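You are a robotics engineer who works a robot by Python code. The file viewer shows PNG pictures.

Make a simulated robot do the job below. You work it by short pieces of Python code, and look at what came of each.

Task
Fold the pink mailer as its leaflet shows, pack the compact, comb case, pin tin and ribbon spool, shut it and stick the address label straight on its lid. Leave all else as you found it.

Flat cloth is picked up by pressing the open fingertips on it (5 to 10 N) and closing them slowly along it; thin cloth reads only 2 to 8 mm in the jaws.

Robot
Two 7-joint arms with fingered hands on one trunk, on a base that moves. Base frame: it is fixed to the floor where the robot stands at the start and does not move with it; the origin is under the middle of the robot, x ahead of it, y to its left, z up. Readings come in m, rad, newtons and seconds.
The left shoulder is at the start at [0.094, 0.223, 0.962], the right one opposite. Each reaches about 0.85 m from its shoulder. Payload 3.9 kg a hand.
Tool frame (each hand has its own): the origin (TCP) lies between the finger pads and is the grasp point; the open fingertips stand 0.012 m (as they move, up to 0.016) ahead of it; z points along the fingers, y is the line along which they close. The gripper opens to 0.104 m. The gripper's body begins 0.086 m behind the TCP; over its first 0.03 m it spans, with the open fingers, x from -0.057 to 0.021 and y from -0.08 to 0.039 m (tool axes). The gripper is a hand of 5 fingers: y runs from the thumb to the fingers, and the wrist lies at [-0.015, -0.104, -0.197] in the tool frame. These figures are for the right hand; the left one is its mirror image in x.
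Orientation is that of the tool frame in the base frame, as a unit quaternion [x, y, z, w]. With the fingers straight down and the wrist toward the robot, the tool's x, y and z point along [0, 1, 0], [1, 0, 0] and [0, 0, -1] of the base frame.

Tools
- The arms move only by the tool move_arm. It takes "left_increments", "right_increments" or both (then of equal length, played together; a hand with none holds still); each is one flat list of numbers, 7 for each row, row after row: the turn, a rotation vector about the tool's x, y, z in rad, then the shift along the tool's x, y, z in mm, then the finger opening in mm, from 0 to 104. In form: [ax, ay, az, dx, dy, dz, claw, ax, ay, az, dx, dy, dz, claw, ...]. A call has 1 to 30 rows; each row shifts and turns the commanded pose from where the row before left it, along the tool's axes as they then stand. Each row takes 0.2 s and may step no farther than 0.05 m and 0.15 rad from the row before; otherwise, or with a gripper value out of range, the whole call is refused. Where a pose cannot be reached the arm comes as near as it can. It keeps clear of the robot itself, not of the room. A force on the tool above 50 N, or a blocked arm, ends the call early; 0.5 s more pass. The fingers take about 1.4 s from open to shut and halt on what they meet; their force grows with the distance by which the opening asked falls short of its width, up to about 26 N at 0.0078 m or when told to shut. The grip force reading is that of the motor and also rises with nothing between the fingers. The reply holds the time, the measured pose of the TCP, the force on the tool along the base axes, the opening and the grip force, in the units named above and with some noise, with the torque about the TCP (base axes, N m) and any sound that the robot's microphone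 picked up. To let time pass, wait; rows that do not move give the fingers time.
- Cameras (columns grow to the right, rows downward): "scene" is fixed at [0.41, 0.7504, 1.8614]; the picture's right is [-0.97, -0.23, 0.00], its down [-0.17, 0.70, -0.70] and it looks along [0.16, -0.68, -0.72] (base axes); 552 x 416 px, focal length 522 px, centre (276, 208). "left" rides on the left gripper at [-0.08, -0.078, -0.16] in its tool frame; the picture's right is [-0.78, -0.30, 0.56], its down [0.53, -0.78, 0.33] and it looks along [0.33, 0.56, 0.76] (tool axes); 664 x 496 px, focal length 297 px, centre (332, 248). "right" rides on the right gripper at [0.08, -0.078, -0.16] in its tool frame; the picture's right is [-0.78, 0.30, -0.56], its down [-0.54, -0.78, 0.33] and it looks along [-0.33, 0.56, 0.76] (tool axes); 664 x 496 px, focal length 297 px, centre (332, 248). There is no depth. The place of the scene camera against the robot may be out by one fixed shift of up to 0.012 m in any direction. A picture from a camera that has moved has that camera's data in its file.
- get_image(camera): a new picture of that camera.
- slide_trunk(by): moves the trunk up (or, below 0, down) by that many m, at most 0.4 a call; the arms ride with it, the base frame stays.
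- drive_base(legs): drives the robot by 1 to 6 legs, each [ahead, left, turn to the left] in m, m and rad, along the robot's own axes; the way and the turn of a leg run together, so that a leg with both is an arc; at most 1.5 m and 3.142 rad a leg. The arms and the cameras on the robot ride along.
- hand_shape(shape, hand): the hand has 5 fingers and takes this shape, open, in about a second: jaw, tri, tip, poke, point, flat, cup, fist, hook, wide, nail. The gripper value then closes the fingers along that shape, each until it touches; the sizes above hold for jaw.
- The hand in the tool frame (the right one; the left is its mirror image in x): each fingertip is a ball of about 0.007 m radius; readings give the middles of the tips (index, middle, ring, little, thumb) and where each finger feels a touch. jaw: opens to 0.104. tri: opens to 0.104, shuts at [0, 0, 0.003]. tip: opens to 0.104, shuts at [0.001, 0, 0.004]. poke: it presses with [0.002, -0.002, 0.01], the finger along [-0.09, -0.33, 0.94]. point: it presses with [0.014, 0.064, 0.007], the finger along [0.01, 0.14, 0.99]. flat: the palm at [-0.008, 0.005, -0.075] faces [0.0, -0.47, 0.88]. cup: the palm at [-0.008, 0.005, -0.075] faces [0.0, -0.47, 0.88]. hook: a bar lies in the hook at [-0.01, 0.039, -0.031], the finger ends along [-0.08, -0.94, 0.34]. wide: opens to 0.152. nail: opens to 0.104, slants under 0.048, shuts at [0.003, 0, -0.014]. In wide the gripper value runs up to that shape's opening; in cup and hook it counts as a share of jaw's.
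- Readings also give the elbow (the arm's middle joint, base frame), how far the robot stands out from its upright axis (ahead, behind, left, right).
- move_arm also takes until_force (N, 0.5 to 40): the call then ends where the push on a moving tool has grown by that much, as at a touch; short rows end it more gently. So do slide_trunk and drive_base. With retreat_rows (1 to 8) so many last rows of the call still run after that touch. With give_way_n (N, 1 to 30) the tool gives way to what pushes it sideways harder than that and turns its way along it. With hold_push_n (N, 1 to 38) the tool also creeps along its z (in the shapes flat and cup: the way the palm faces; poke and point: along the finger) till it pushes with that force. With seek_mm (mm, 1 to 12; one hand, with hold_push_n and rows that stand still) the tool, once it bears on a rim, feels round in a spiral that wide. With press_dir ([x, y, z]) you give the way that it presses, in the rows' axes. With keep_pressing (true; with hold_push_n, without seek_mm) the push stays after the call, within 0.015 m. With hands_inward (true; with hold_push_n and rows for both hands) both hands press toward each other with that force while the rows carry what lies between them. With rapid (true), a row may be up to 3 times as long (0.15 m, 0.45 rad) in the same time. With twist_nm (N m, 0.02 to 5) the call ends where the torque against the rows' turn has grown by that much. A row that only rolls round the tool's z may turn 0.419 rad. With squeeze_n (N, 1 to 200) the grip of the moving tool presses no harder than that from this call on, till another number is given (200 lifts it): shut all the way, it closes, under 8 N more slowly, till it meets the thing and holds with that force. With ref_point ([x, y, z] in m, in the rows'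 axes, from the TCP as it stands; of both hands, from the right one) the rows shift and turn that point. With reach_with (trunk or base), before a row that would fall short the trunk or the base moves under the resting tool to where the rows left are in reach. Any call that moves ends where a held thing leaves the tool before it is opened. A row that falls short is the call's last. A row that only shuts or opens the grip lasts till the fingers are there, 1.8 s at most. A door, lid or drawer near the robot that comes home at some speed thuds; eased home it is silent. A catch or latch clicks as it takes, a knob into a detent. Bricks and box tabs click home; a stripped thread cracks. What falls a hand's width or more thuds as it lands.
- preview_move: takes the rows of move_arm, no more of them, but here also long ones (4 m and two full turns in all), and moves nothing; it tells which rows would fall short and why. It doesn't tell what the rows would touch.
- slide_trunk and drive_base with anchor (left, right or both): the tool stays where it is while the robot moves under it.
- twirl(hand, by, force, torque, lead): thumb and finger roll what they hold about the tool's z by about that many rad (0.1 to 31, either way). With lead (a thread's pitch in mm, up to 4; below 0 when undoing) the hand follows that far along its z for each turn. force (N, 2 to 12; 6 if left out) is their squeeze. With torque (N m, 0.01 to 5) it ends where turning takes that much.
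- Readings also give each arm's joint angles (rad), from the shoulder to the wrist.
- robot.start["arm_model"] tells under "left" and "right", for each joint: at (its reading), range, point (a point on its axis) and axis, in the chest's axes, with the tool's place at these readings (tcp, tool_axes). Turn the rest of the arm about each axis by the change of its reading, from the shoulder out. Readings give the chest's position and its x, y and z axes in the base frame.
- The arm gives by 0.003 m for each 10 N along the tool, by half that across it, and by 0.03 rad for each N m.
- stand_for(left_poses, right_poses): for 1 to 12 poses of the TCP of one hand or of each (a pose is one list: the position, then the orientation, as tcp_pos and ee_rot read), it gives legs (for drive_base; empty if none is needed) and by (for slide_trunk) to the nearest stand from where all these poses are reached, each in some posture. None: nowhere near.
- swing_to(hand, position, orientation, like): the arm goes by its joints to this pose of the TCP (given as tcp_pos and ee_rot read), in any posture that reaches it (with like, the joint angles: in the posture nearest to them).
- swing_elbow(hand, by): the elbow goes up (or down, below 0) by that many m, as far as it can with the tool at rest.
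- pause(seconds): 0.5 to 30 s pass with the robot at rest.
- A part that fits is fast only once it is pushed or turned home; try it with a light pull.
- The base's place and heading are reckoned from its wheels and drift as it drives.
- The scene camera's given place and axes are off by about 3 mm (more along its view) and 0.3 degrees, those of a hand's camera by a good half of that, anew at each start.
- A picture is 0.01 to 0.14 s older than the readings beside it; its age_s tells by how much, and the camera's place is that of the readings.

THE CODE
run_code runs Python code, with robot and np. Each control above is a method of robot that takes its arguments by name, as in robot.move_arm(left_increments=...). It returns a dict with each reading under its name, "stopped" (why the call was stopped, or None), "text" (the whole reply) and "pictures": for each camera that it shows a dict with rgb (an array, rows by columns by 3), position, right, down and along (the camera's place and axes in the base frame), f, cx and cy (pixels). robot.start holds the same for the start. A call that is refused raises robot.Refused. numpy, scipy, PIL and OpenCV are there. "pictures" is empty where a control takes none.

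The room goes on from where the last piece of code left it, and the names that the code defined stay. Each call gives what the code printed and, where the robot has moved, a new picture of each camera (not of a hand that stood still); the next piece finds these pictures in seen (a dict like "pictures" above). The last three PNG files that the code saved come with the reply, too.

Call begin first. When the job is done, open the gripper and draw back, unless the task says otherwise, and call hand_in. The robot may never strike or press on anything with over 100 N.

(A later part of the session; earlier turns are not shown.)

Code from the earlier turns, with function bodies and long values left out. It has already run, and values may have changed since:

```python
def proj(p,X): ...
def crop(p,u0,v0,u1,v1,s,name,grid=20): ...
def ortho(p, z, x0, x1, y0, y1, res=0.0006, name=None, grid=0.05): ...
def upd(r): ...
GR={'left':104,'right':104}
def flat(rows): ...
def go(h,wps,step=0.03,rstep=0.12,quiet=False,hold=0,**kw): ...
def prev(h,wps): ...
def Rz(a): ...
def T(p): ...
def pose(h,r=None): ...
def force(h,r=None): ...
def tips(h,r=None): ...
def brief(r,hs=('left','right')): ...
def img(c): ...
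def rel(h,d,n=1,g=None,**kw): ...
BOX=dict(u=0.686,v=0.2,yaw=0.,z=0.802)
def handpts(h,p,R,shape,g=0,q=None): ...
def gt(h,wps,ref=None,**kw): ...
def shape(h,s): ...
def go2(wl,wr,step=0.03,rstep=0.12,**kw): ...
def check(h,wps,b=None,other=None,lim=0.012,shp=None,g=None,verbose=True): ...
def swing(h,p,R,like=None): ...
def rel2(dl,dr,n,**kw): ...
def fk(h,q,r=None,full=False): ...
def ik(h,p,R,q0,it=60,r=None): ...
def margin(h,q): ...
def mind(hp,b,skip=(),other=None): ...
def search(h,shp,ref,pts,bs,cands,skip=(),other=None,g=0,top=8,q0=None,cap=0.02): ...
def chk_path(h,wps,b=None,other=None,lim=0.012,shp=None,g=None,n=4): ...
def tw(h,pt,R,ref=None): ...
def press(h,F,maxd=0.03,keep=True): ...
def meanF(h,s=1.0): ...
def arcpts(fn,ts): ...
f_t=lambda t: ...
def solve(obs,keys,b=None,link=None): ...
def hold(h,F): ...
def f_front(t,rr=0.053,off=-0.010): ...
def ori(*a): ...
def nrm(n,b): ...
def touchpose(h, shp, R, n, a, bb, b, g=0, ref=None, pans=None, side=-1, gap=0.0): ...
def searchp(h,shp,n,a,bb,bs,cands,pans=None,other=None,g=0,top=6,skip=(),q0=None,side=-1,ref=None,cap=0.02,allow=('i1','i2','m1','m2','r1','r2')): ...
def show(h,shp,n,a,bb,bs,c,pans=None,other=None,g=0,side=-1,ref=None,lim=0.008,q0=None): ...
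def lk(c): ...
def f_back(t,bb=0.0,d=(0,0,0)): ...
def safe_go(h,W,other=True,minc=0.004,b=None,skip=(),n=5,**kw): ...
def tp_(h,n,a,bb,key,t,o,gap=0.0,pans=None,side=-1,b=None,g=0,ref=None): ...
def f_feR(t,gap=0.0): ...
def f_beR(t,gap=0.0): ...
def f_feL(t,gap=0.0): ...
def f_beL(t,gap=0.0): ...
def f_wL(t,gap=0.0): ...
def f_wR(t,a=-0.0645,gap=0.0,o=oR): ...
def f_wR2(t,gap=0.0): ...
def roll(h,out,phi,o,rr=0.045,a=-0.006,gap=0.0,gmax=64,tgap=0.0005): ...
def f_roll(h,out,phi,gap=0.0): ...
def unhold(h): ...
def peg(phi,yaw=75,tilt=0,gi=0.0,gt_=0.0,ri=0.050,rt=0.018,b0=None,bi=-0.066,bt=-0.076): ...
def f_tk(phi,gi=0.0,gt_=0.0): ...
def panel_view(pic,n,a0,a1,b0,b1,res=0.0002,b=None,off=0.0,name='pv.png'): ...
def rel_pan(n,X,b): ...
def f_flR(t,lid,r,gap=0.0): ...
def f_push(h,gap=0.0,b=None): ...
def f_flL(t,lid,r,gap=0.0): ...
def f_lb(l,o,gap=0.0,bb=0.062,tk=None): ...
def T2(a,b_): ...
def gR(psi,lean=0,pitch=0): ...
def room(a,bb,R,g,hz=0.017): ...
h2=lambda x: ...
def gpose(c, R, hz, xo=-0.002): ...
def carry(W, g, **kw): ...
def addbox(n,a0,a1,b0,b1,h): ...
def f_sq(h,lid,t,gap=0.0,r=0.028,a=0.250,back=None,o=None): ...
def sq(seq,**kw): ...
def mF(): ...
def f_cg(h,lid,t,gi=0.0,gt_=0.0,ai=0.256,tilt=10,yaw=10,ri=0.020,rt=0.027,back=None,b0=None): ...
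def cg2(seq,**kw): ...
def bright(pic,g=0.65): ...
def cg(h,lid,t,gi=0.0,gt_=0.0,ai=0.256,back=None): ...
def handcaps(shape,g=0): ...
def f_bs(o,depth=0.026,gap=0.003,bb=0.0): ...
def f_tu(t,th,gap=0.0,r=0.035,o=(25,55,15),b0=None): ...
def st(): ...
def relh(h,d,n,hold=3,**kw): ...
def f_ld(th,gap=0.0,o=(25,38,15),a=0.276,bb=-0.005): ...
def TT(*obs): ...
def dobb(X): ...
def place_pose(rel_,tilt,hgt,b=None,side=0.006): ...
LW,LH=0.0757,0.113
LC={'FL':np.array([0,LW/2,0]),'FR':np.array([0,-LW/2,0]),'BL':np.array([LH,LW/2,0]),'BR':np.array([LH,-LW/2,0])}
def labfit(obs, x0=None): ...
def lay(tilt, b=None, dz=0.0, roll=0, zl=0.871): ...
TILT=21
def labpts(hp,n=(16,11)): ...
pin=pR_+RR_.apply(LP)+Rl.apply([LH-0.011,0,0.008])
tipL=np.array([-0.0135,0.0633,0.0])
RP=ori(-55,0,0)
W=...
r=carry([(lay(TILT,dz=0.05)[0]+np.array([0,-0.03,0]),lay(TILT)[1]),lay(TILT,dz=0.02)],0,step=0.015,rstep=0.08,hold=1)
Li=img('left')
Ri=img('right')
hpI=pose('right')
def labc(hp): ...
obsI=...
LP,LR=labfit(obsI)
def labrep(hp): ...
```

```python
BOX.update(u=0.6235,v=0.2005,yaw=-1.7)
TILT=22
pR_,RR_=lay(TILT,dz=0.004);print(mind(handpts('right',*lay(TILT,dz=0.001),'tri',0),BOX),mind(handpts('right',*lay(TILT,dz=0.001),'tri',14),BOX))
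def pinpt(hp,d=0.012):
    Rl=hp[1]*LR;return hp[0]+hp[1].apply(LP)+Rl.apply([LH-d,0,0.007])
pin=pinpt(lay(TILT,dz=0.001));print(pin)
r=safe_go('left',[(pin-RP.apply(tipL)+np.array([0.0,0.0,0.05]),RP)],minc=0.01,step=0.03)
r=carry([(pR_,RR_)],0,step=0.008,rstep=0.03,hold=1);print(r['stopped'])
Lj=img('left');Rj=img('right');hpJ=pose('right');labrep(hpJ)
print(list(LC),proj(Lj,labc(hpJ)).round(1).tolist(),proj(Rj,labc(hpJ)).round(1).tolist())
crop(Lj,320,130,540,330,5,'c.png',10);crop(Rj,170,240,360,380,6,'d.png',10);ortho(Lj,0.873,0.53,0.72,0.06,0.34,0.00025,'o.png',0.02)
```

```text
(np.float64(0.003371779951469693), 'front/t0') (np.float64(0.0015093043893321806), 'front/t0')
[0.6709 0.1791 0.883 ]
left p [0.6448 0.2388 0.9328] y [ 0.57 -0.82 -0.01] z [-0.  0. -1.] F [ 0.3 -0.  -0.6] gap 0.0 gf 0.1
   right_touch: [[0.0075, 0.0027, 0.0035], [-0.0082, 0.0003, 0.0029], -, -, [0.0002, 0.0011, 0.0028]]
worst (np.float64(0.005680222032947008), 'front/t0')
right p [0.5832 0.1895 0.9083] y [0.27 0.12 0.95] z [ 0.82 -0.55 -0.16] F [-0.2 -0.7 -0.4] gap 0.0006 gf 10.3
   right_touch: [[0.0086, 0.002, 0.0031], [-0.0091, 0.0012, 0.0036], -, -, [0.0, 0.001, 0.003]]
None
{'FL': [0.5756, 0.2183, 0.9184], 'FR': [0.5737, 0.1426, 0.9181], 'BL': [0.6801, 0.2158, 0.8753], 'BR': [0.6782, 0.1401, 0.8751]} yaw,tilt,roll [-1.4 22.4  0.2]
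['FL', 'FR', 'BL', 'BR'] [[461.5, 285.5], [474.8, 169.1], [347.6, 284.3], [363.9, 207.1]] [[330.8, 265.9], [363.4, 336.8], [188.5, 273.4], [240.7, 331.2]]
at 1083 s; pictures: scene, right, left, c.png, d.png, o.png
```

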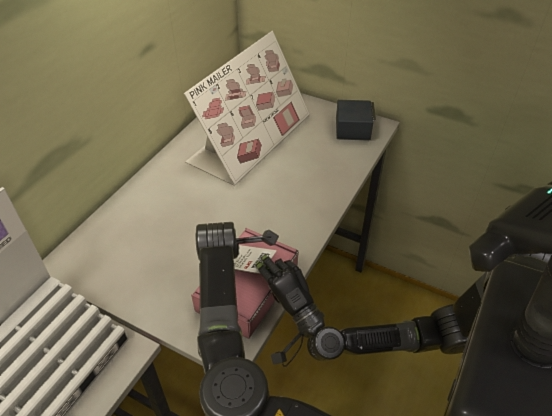

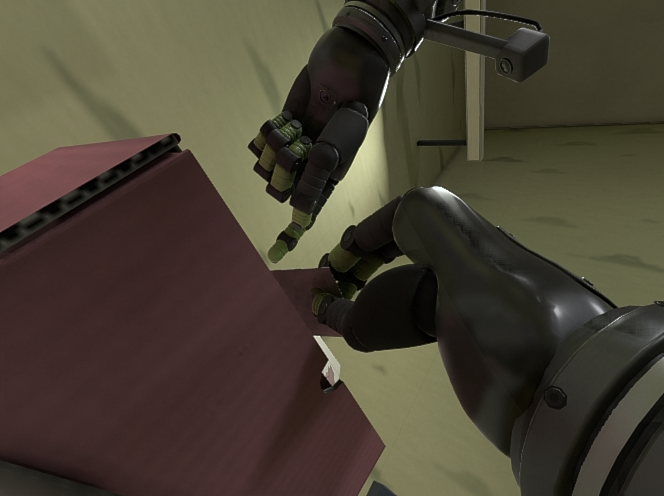

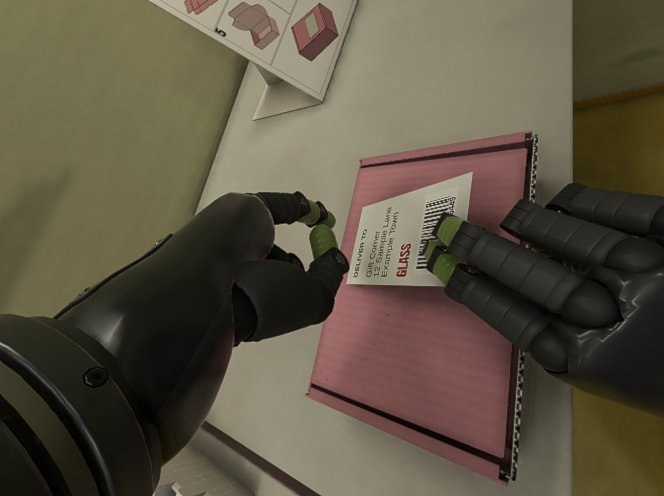

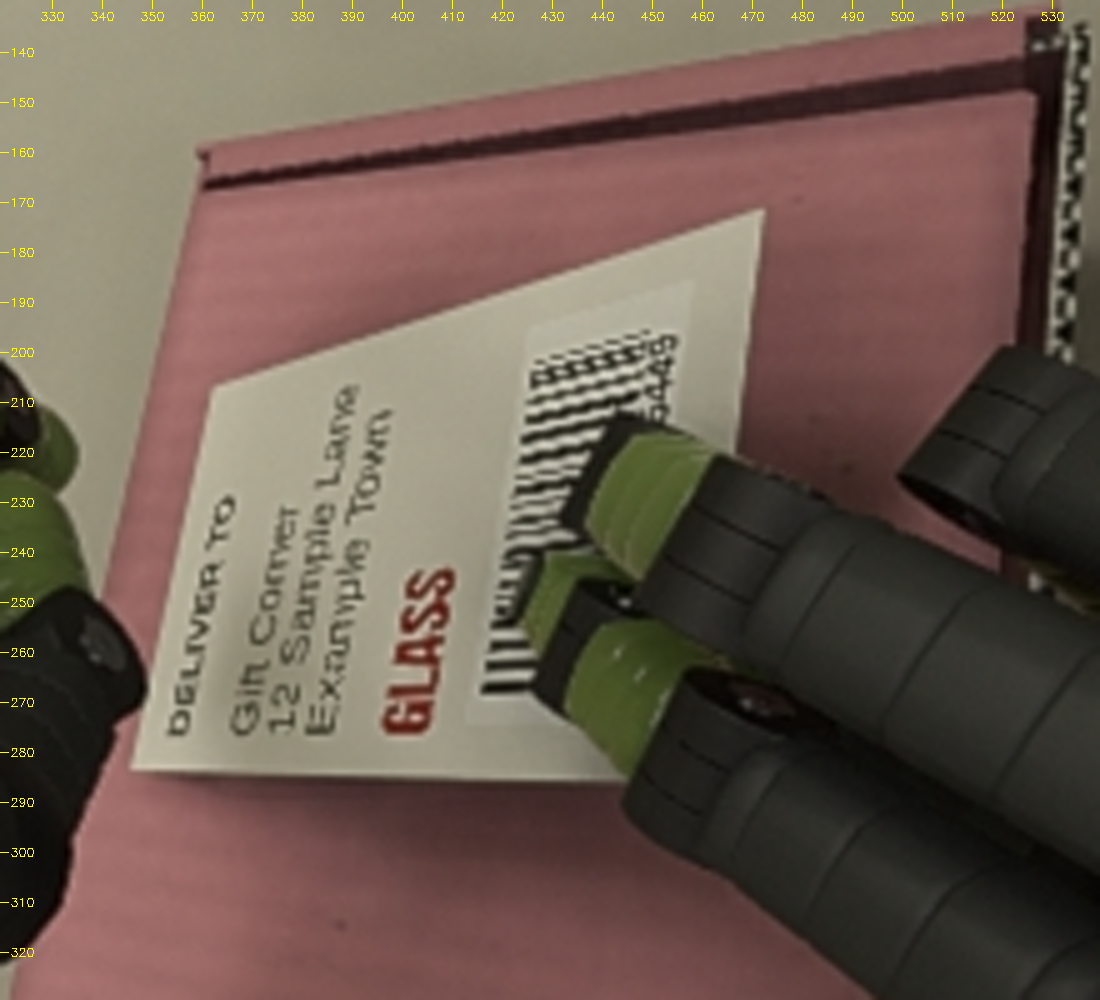

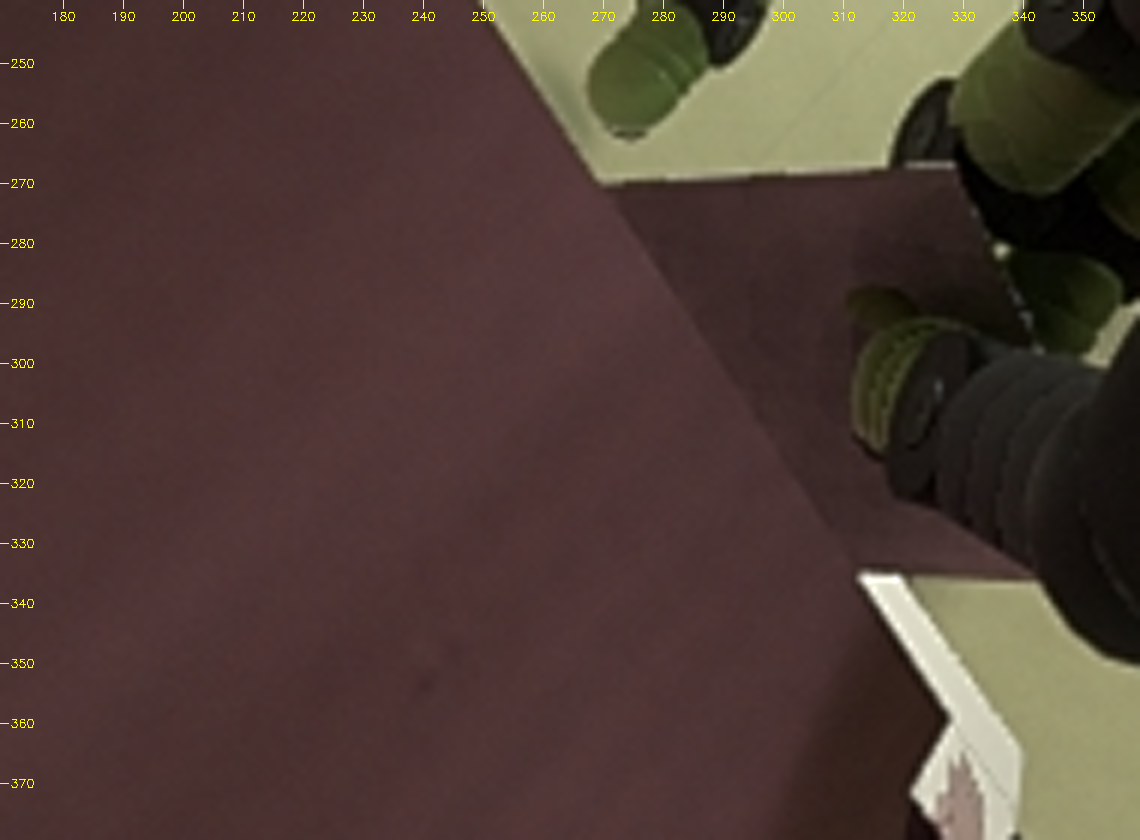

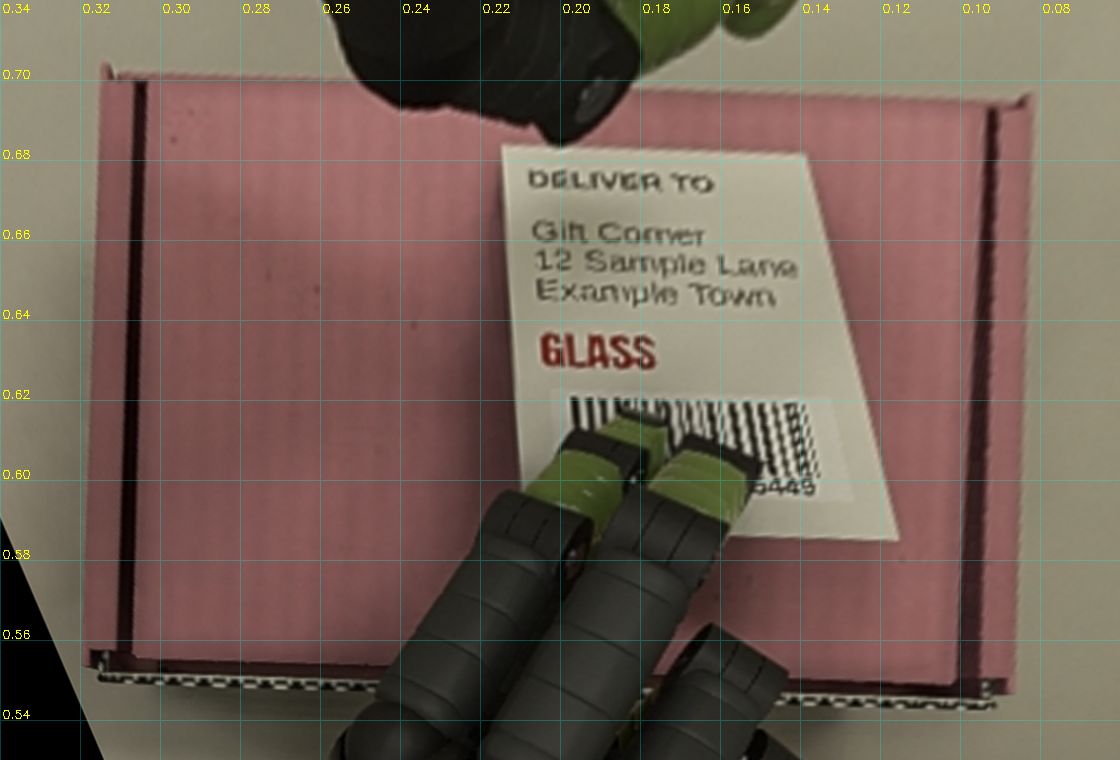

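```python
tp0=np.array([0.6695,0.1785,0.893])
r=go('left',[(tp0-RP.apply(tipL),RP)],step=0.015,quiet=True);print(tips('left')[0])
r=rel('left',[0,0,-0.016],8,until_force=2);print(r['stopped'],tips('left')[0],force('left'),r.get('left_touch'))
r=hold('left',3);print(tips('left')[0],r.get('left_touch'));brief(r)
Lk=img('left');Rk_=img('right')
crop(Lk,290,110,540,330,5,'c.png',10);ortho(Lk,0.873,0.53,0.72,0.06,0.34,0.00025,'o.png',0.02)
```

```text
[0.671  0.1767 0.8935]
stopped in row 8 (left hand): the force on the tool changed by as much as was asked; the commanded pose now lies on the row's line, as far along as the tool got [0.6705 0.1762 0.8817] [-0.0445 -0.6309  1.    ] [[-0.0164, 0.0628, 0.0044], None, None, None, None]
left p [0.6458 0.2358 0.8806] y [ 0.57 -0.82  0.01] z [ 0.01 -0.   -1.  ] F [ 1.7 -0.5  2.2] gap 0.096 gf 0.1
   left_mean force: [0.52, -0.01, 2.61] | left_still pressing with: 3 | left_touch: [[-0.015, 0.0617, 0.0053], -, -, -, -] | right_mean force: [-0.29, -0.02, -0.19] | right_touch: [[0.0078, 0.0019, 0.0031], [-0.0091, 0.0003, 0.0024], -, -, [0.0003, 0.0016, 0.0025]]
[0.6711 0.1762 0.8812] [[-0.015, 0.0617, 0.0053], None, None, None, None]
left p [0.6458 0.2358 0.8806] y [ 0.57 -0.82  0.01] z [ 0.01 -0.   -1.  ] F [ 1.7 -0.5  2.2] gap 0.096 gf 0.1
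right p [0.583  0.1896 0.9084] y [0.27 0.12 0.95] z [ 0.82 -0.55 -0.16] F [-1.3  0.4  0.1] gap 0.0008 gf 10.0
   left_mean force: [0.52, -0.01, 2.61] | left_still pressing with: 3 | left_touch: [[-0.015, 0.0617, 0.0053], -, -, -, -] | right_mean force: [-0.29, -0.02, -0.19] | right_touch: [[0.0078, 0.0019, 0.0031], [-0.0091, 0.0003, 0.0024], -, -, [0.0003, 0.0016, 0.0025]]
at 1088 s; pictures: scene, left, c.png, o.png
```

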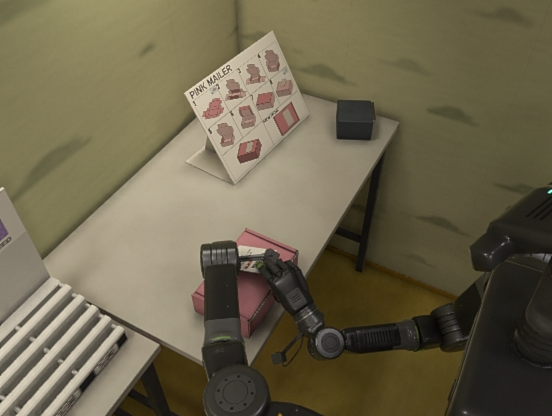

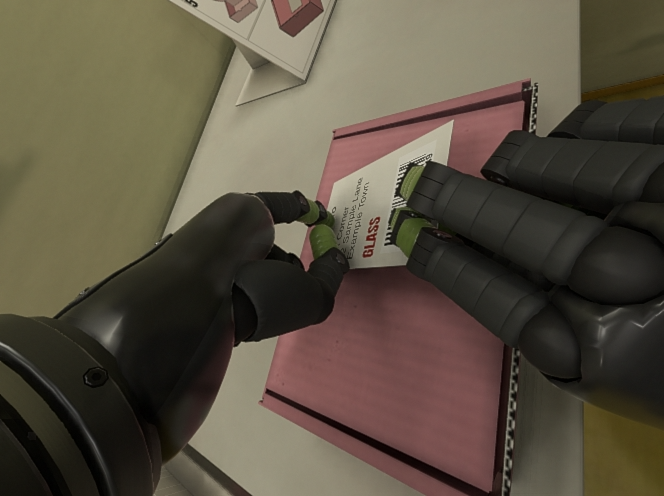

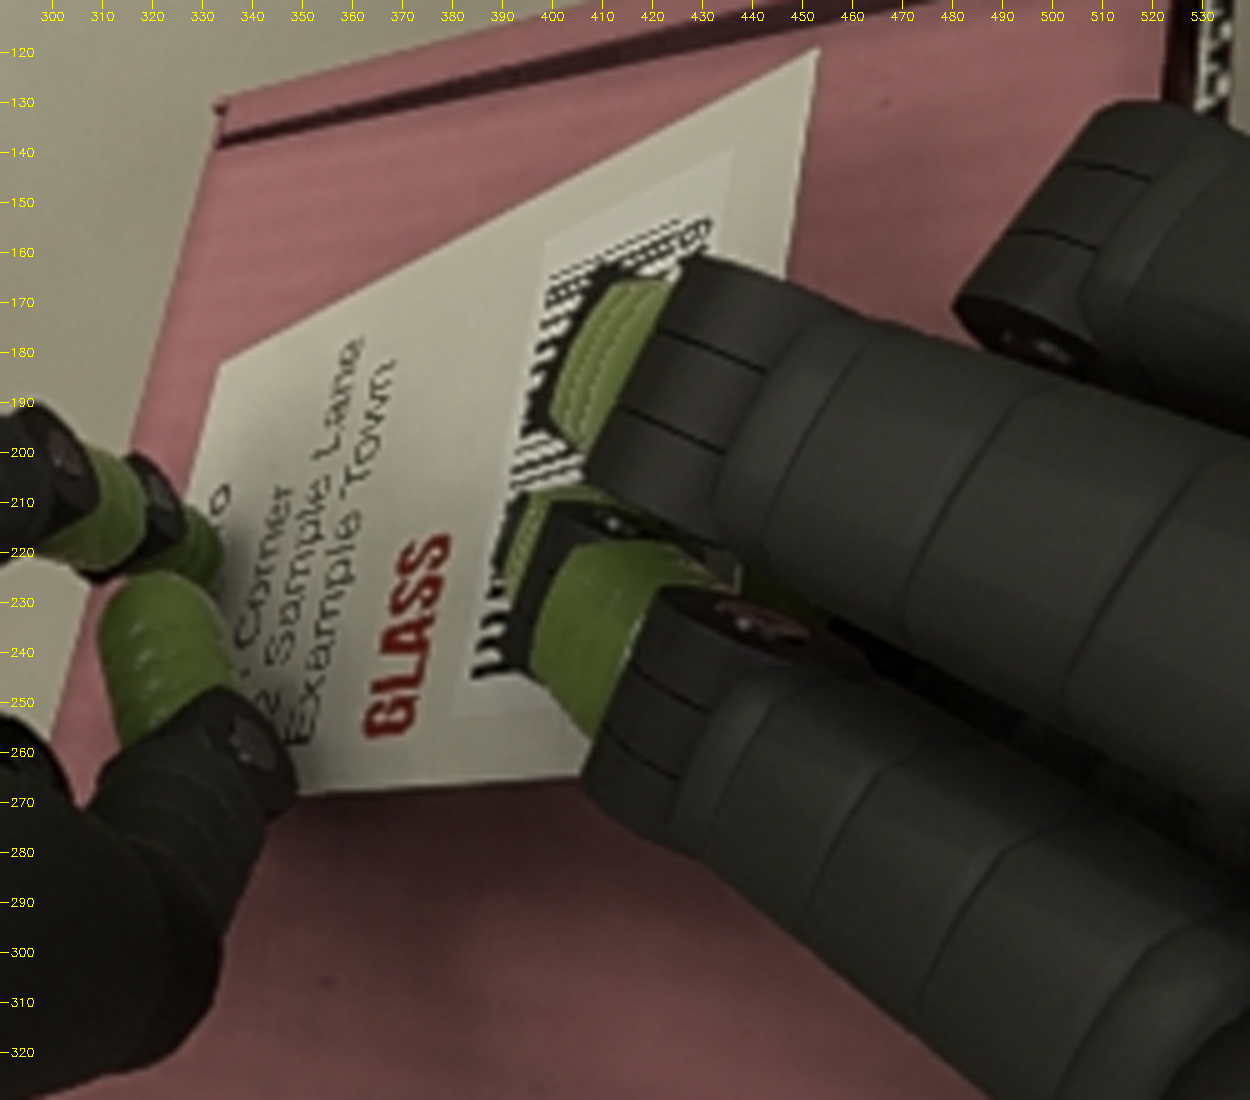

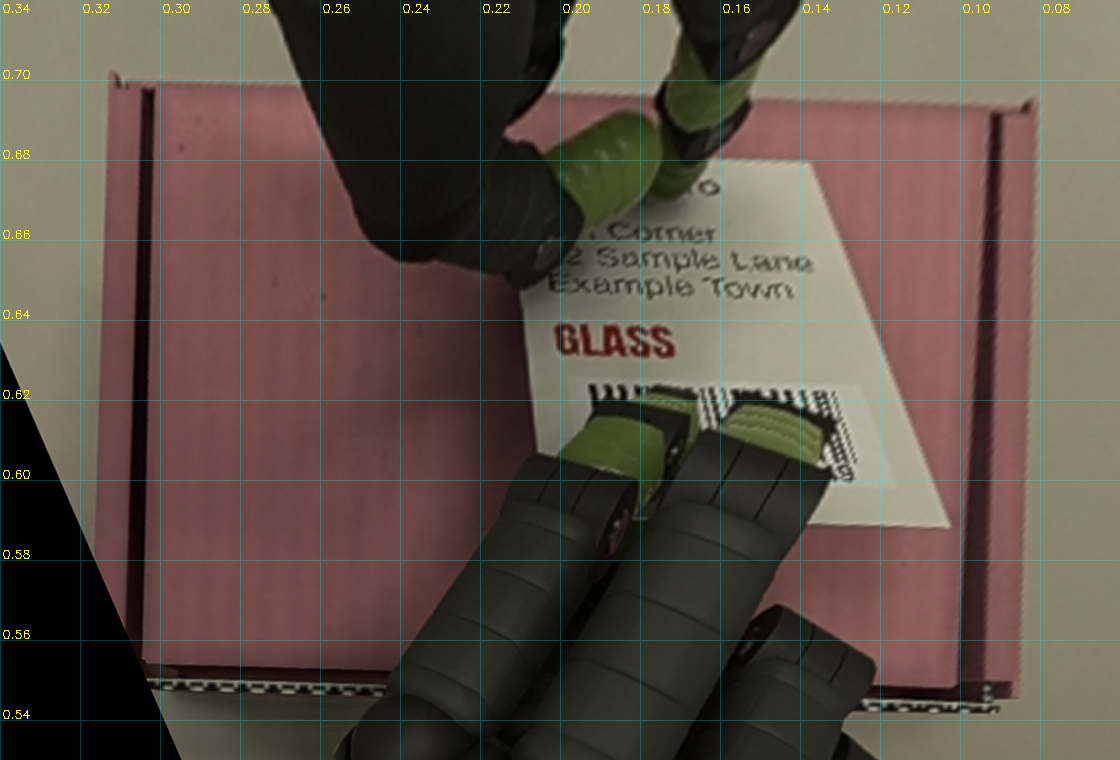

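```python
p,R=pose('right')
rows=[[0,0,0]+list(R.inv().apply([0,0,0.0008])*1000)+[g] for g in(5,9,13,14)]+[[0]*6+[14]]*2
r=upd(robot.move_arm(right_increments=flat(rows)));GR['right']=14;brief(r);print(r['stopped'],tips('right')[[0,1,4]].round(4))
Lm=img('left');Rm_=img('right')
crop(Rm_,230,220,400,400,6,'d.png',10);ortho(Lm,0.873,0.53,0.72,0.06,0.34,0.00025,'o.png',0.02)
```

```text
left p [0.6454 0.2355 0.8795] y [ 0.57 -0.82  0.01] z [ 0.01 -0.   -1.  ] F [0.4 0.5 3.4] gap 0.096 gf 0.1
right p [0.5844 0.1892 0.911 ] y [0.27 0.12 0.95] z [ 0.82 -0.55 -0.17] F [ 0.8 -0.2 -1.3] gap 0.0132 gf 0.0
   left_mean force: [0.5, -0.5, 2.44] | left_still pressing with: 3 | left_touch: [[-0.0162, 0.0629, 0.0052], -, -, -, -] | right_mean force: [-0.11, -0.18, -0.11] | right_touch: [-, -, -, -, [-0.0003, -0.0082, 0.0038]]
None [[0.5956 0.1947 0.9221]
 [0.587  0.1816 0.926 ]
 [0.5827 0.1854 0.8957]]
at 1091 s; pictures: scene, right, d.png, o.png
```

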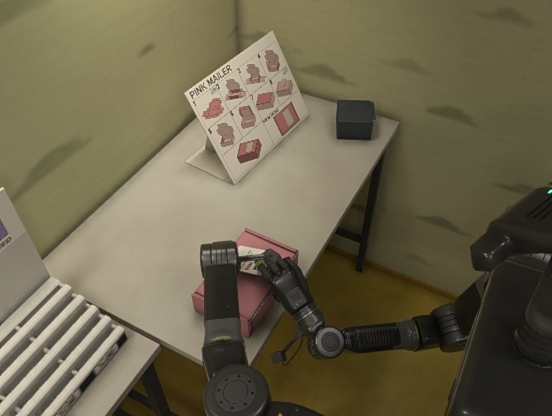

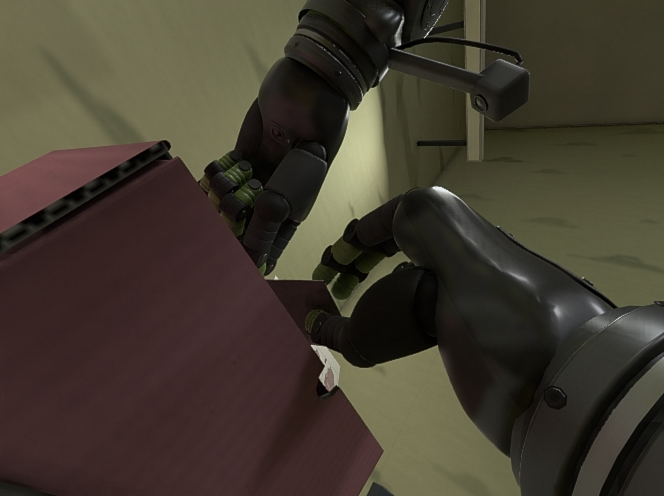

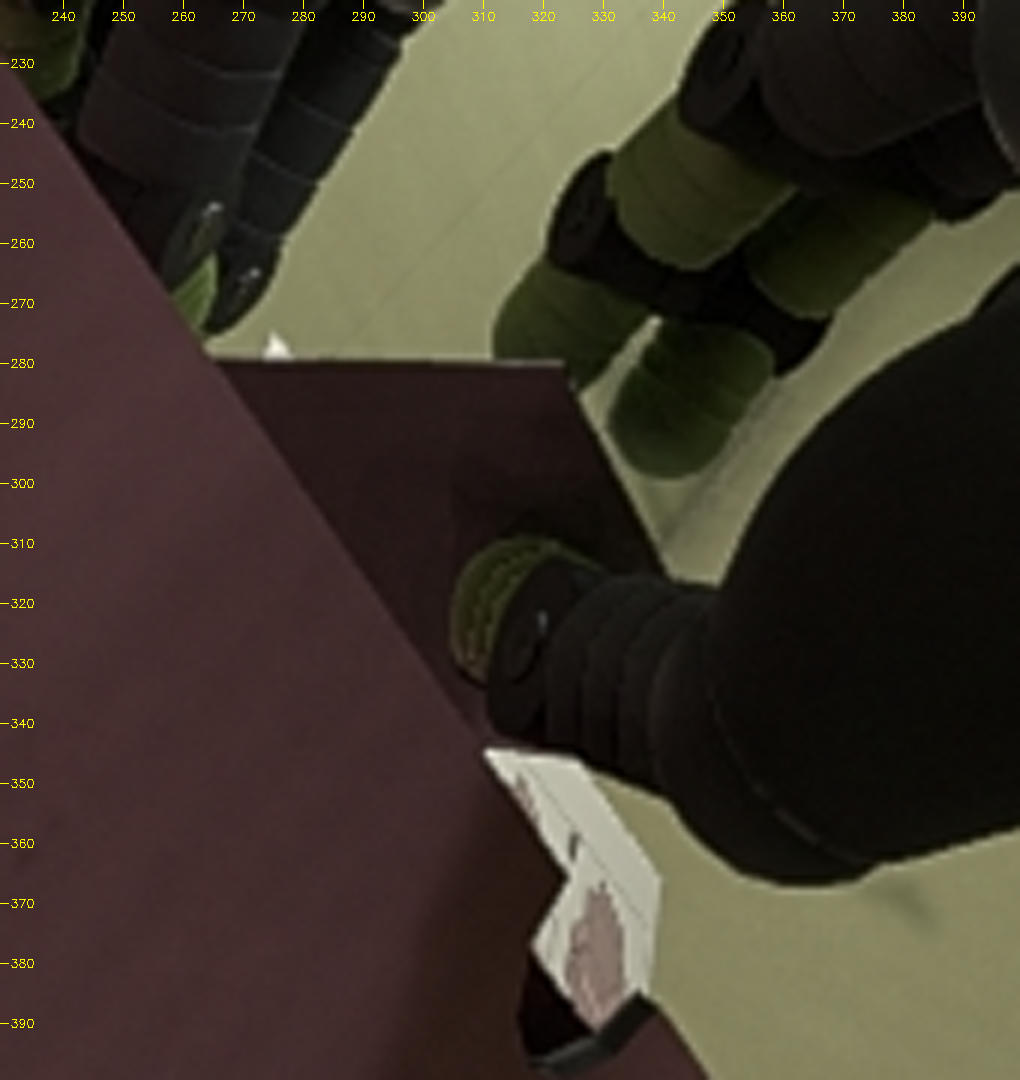

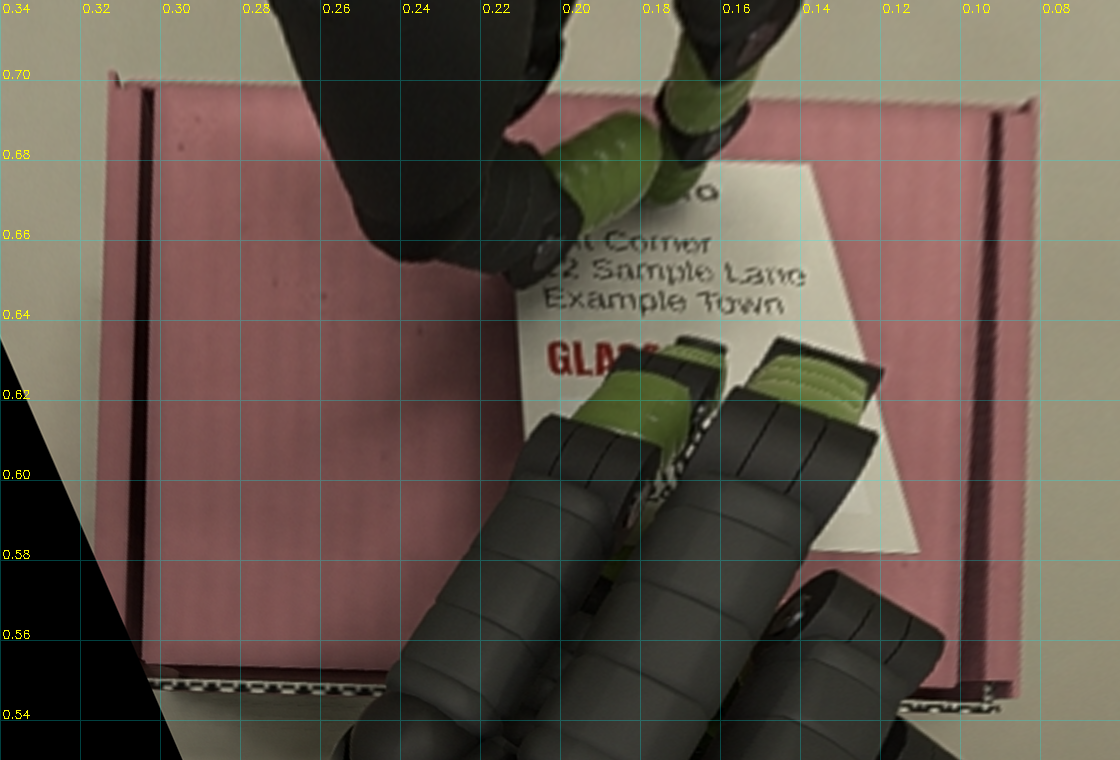

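```python
bx=Rz(BOX['yaw']).apply([1,0,0])
r=relh('right',-bx*0.03+np.array([0,0,0.0]),12,hold=2);brief(r);print(r['stopped'],r.get('sound'),[l for l in r['text'].split('\n') if 'sound' in l or 'hear' in l])
Ln=img('left');ortho(Ln,0.871,0.53,0.72,0.06,0.34,0.00025,'o.png',0.02)
```

```text
left p [0.6445 0.2389 0.876 ] y [ 0.57 -0.82  0.  ] z [ 0.01  0.   -1.  ] F [ 0.7 -0.3  0.6] gap 0.096 gf 0.0
right p [0.5552 0.1914 0.9106] y [0.27 0.12 0.95] z [ 0.82 -0.55 -0.16] F [-0.2 -1.   0. ] gap 0.0124 gf 0.0
   left_mean force: [-0.17, 0.32, 0.9] | left_still pressing with: 3 | left_touch: [[-0.0144, 0.064, 0.0046], -, -, -, -] | right_mean force: [0.32, -0.19, -0.02]
None None []
at 1094 s; pictures: scene, right, left, o.png
```

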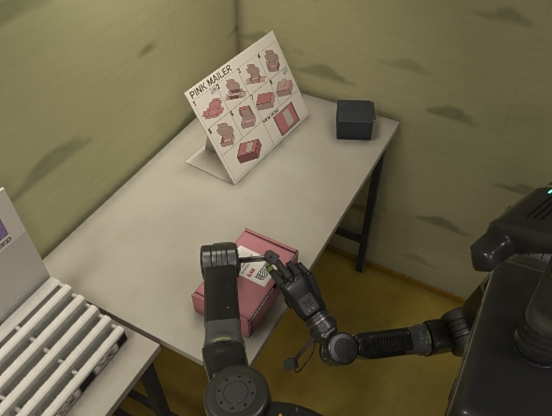

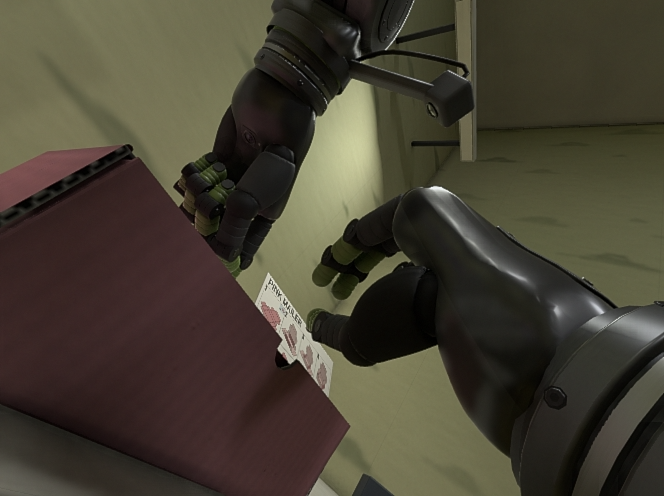

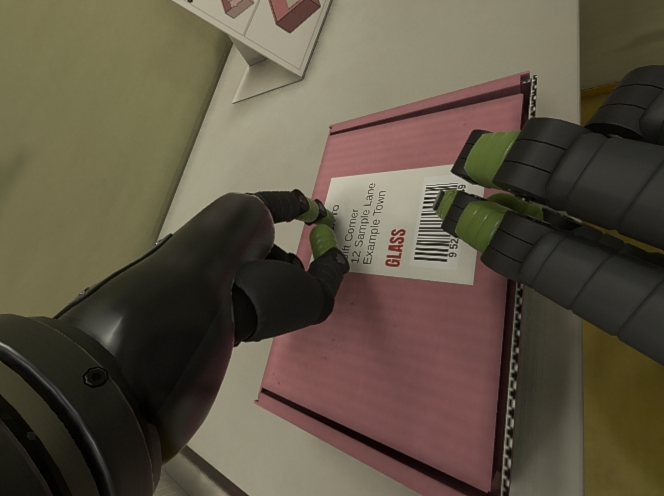

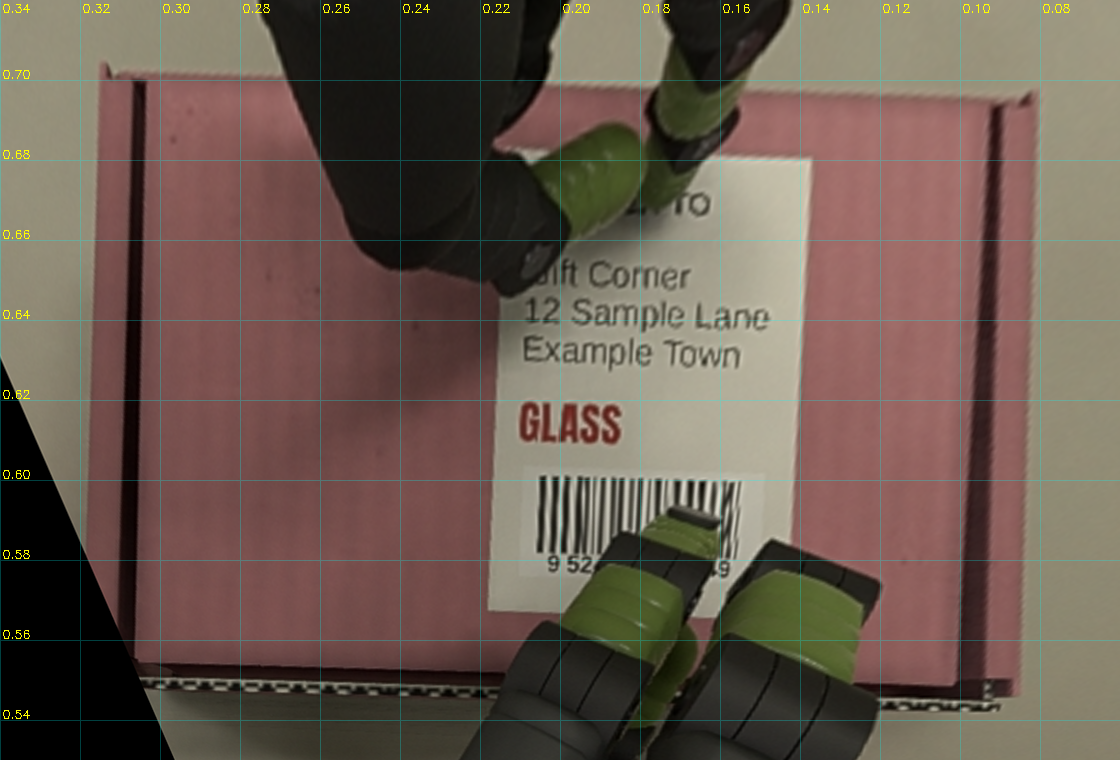

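```python
p,R=pose('right')
r=go('right',[(p-bx*0.04+np.array([0,0,0.02]),R),(np.array([0.50,0.02,0.99]),Rz(15)*R)],step=0.02)
def snd(r): return [l for l in r['text'].split('\n') if any(w in l for w in('sound','hear','click','thud'))]
r=hold('left',6);print(tips('left')[0],snd(r))
unhold('left')
def dab(u,v,F,zs=0.892):
    r=go('left',[(np.array([u,v,zs])-RP.apply(tipL),RP)],step=0.02,quiet=True)
    r=rel('left',[0,0,-0.024],10,until_force=2);z0=tips('left')[0].copy();s=r['stopped']
    r=hold('left',F);print('dab',z0.round(4),'->',tips('left')[0].round(4),bool(s),snd(r))
    unhold('left')
LCEN=np.array([0.6235,0.178,0])
dab(0.6235,0.178,4)
Lo=img('left');ortho(Lo,0.870,0.53,0.72,0.06,0.34,0.00025,'o.png',0.02)
```

```text
right p [0.4977 0.0192 0.9902] y [0.23 0.19 0.95] z [ 0.93 -0.32 -0.17] F [-0.2  0.3  0. ] gap 0.0124 gf 0.1
   left_still pressing with: 3 | left_touch: [[-0.0131, 0.064, 0.0049], -, -, -, -]
left p [0.6435 0.2365 0.8745] y [ 0.57 -0.82  0.01] z [ 0.01 -0.01 -1.  ] F [-0.1 -0.3  5.3] gap 0.0 gf 0.1
   left_mean force: [-0.51, 1.13, 5.12] | left_still pressing with: 6 | left_touch: [[-0.0128, 0.0639, 0.0051], -, -, -, -] | right_mean force: [-0.01, 0.15, 0.01]
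[0.668  0.1767 0.8753] []
left p [0.5983 0.2366 0.8744] y [ 0.57 -0.82  0.01] z [ 0.   -0.01 -1.  ] F [0.2 0.  3. ] gap 0.0957 gf 0.1
   left_mean force: [-0.13, 0.92, 3.23] | left_still pressing with: 4 | left_touch: [[-0.0115, 0.0662, 0.0052], -, -, -, -] | right_mean force: [-0.13, -0.03, -0.1]
dab [0.6231 0.1762 0.873 ] -> [0.6225 0.1773 0.8757] True []
at 1109 s; pictures: scene, right, left, o.png
```

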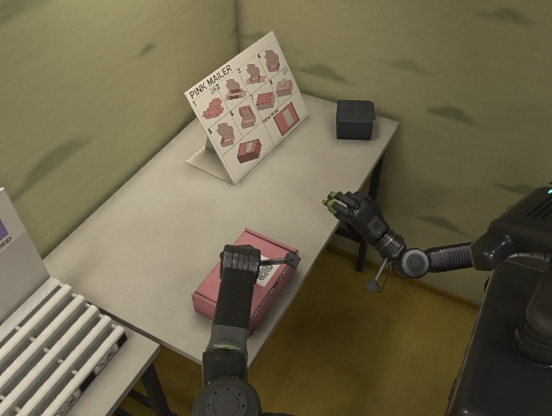

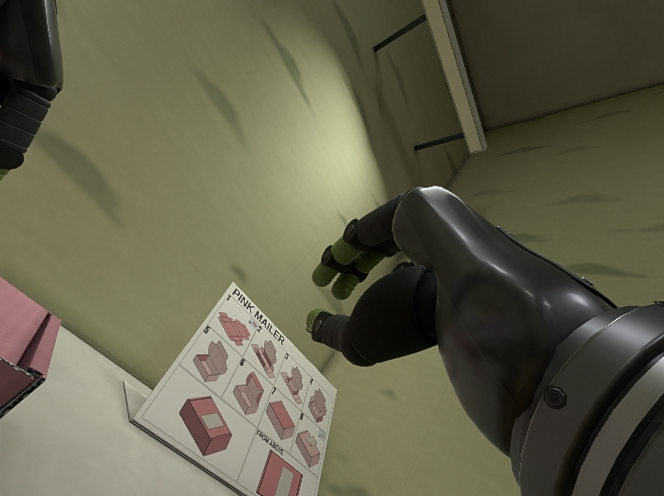

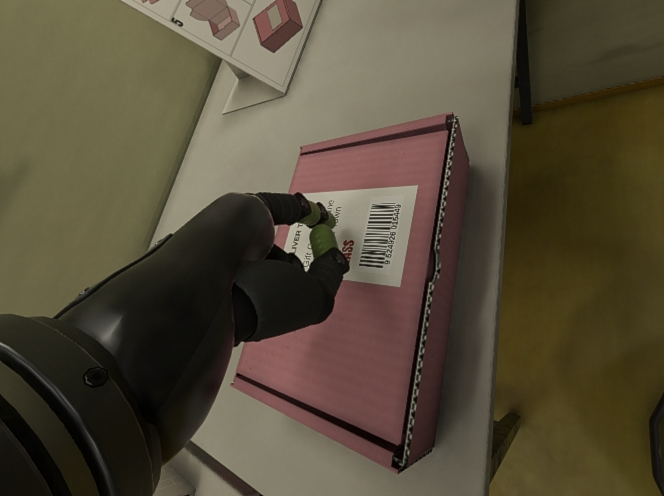

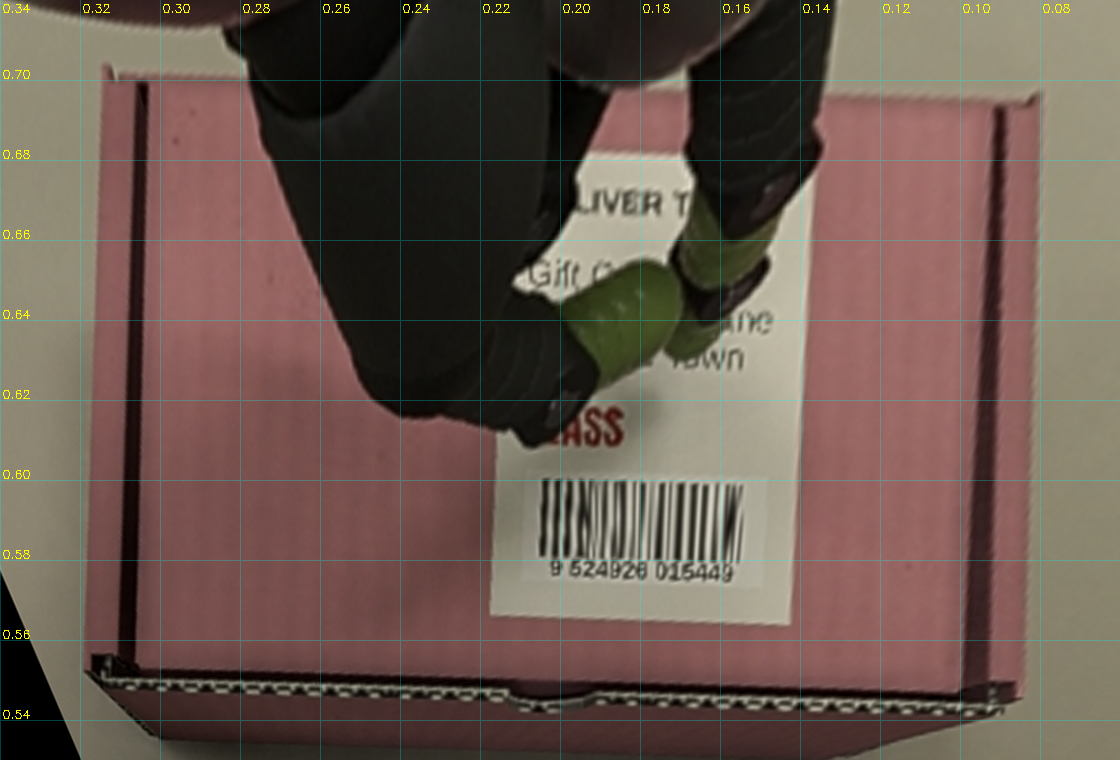

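```python
def dab(u,v,F,zs=0.884):
    r=go('left',[(np.array([u,v,0.895])-RP.apply(tipL),RP),(np.array([u,v,zs])-RP.apply(tipL),RP)],step=0.02,quiet=True)
    r=rel('left',[0,0,-0.016],14,until_force=2);z0=tips('left')[0].copy();s=r['stopped']
    pd=[float(x) for x in pose('left')[1].inv().apply([0,0,-1])]
    r=upd(robot.move_arm(left_increments=[0,0,0,0,0,0,GR['left']]*10,hold_push_n=F,press_dir=pd))
    print('dab',z0.round(4),'->',tips('left')[0].round(4),bool(s),r.get('left_mean force'),snd(r))
    unhold('left')
by=Rz(BOX['yaw']).apply([0,1,0])
for a,b_ in((-0.043,0),(-0.043,0.025),(-0.043,-0.025),(0,-0.025),(0.043,-0.025),(0.043,0.025),(0,0.025)):
    X=LCEN+bx*a+by*b_;dab(X[0],X[1],6)
r=go('left',[(np.array([0.66,0.24,0.96]),RP)],step=0.02)
Lq=img('left');ortho(Lq,0.870,0.53,0.72,0.06,0.34,0.00025,'o.png',0.02)
```

```text
dab [0.5786 0.1788 0.8737] -> [0.5801 0.1784 0.8727] True [-0.14, 1.42, 4.88] []
dab [0.58   0.202  0.8728] -> [0.5798 0.2024 0.8727] True [-0.59, 1.65, 4.56] []
dab [0.5786 0.1543 0.8742] -> [0.5781 0.1537 0.8729] True [-0.01, 1.52, 4.95] []
dab [0.6236 0.1533 0.8742] -> [0.6224 0.1519 0.8743] True [-0.23, 1.21, 4.75] []
dab [0.6659 0.153  0.8765] -> [0.6677 0.1506 0.8757] True [-0.14, 1.0, 4.81] []
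dab [0.6672 0.2016 0.875 ] -> [0.667  0.2004 0.8746] True [-0.84, 1.25, 4.59] []
dab [0.6237 0.2047 0.8747] -> [0.6229 0.2044 0.875 ] True [0.34, 0.94, 4.93] []
left p [0.6593 0.2386 0.9578] y [ 0.57 -0.82 -0.01] z [-0.    0.01 -1.  ] F [-0.5  0.8 -0.3] gap 0.0 gf 0.0
at 1168 s; pictures: scene, left, o.png
```

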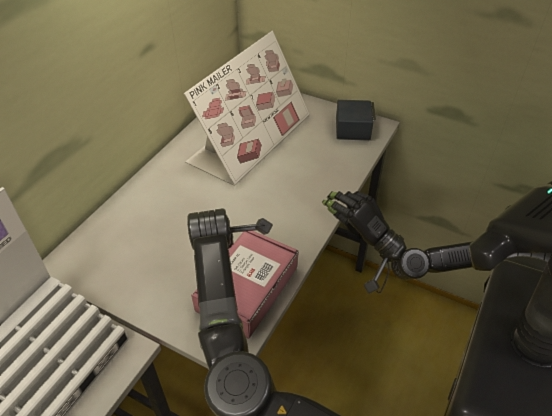

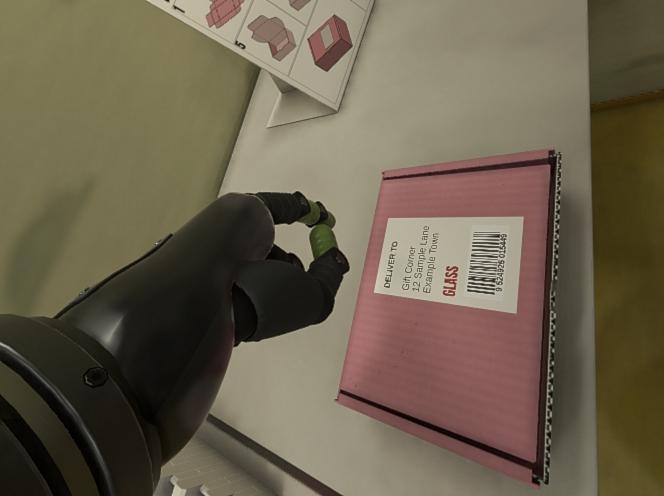

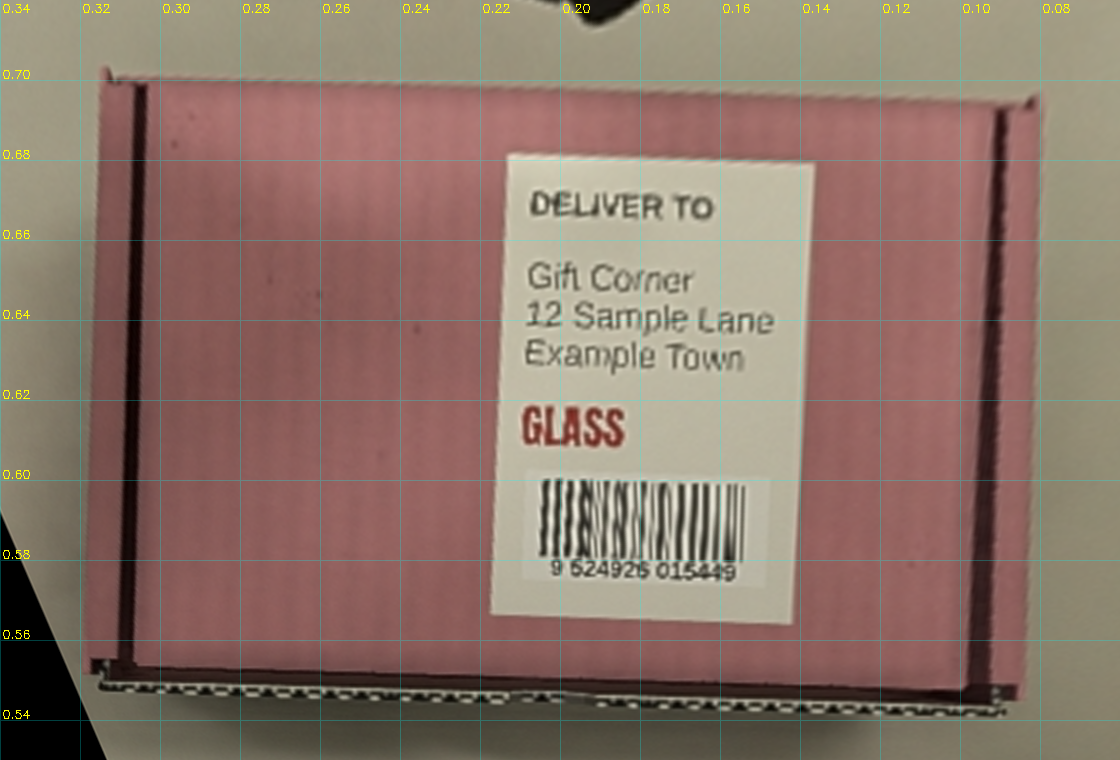

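```python
dab(0.635,0.178,10)
r=go('left',[(np.array([0.618,0.178,0.895])-RP.apply(tipL),RP),(np.array([0.618,0.178,0.884])-RP.apply(tipL),RP)],step=0.02,quiet=True)
r=rel('left',[0,0,-0.016],14,until_force=2)
p,R=pose('left');pd=[float(x) for x in R.inv().apply([0,0,-1])];t0=tips('left')[0].copy()
row=[0,0,0]+list(R.inv().apply(bx*0.0015)*1000)+[GR['left']]
r=upd(robot.move_arm(left_increments=flat([[0]*6+[GR['left']]]*3+[row]*8+[[0]*6+[GR['left']]]*3),hold_push_n=3,press_dir=pd));brief(r,('left',));print(t0,tips('left')[0],r['stopped'])
unhold('left')
r=go('left',[(np.array([0.66,0.24,0.96]),RP)],step=0.02)
Lr=img('left');ortho(Lr,0.870,0.53,0.72,0.06,0.34,0.00025,'o.png',0.02)
```

```text
dab [0.6366 0.1767 0.8755] -> [0.6362 0.175  0.8742] True [-0.64, 2.48, 8.06] []
left p [0.6038 0.2372 0.8748] y [ 0.57 -0.82  0.  ] z [ 0. -0. -1.] F [-1.9  1.3  3.2] gap 0.0 gf 0.0
   left_mean force: [-1.74, 0.44, 3.04] | left_touch: [[-0.0134, 0.0646, 0.0049], -, -, -, -] | right_mean force: [-0.08, 0.08, 0.0]
[0.6158 0.1781 0.8755] [0.6274 0.1775 0.8753] None
left p [0.6588 0.2386 0.9588] y [ 0.57 -0.82 -0.  ] z [ 0.  0. -1.] F [ 0.2 -1.4  0.4] gap 0.0 gf 0.1
at 1186 s; pictures: scene, o.png
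```

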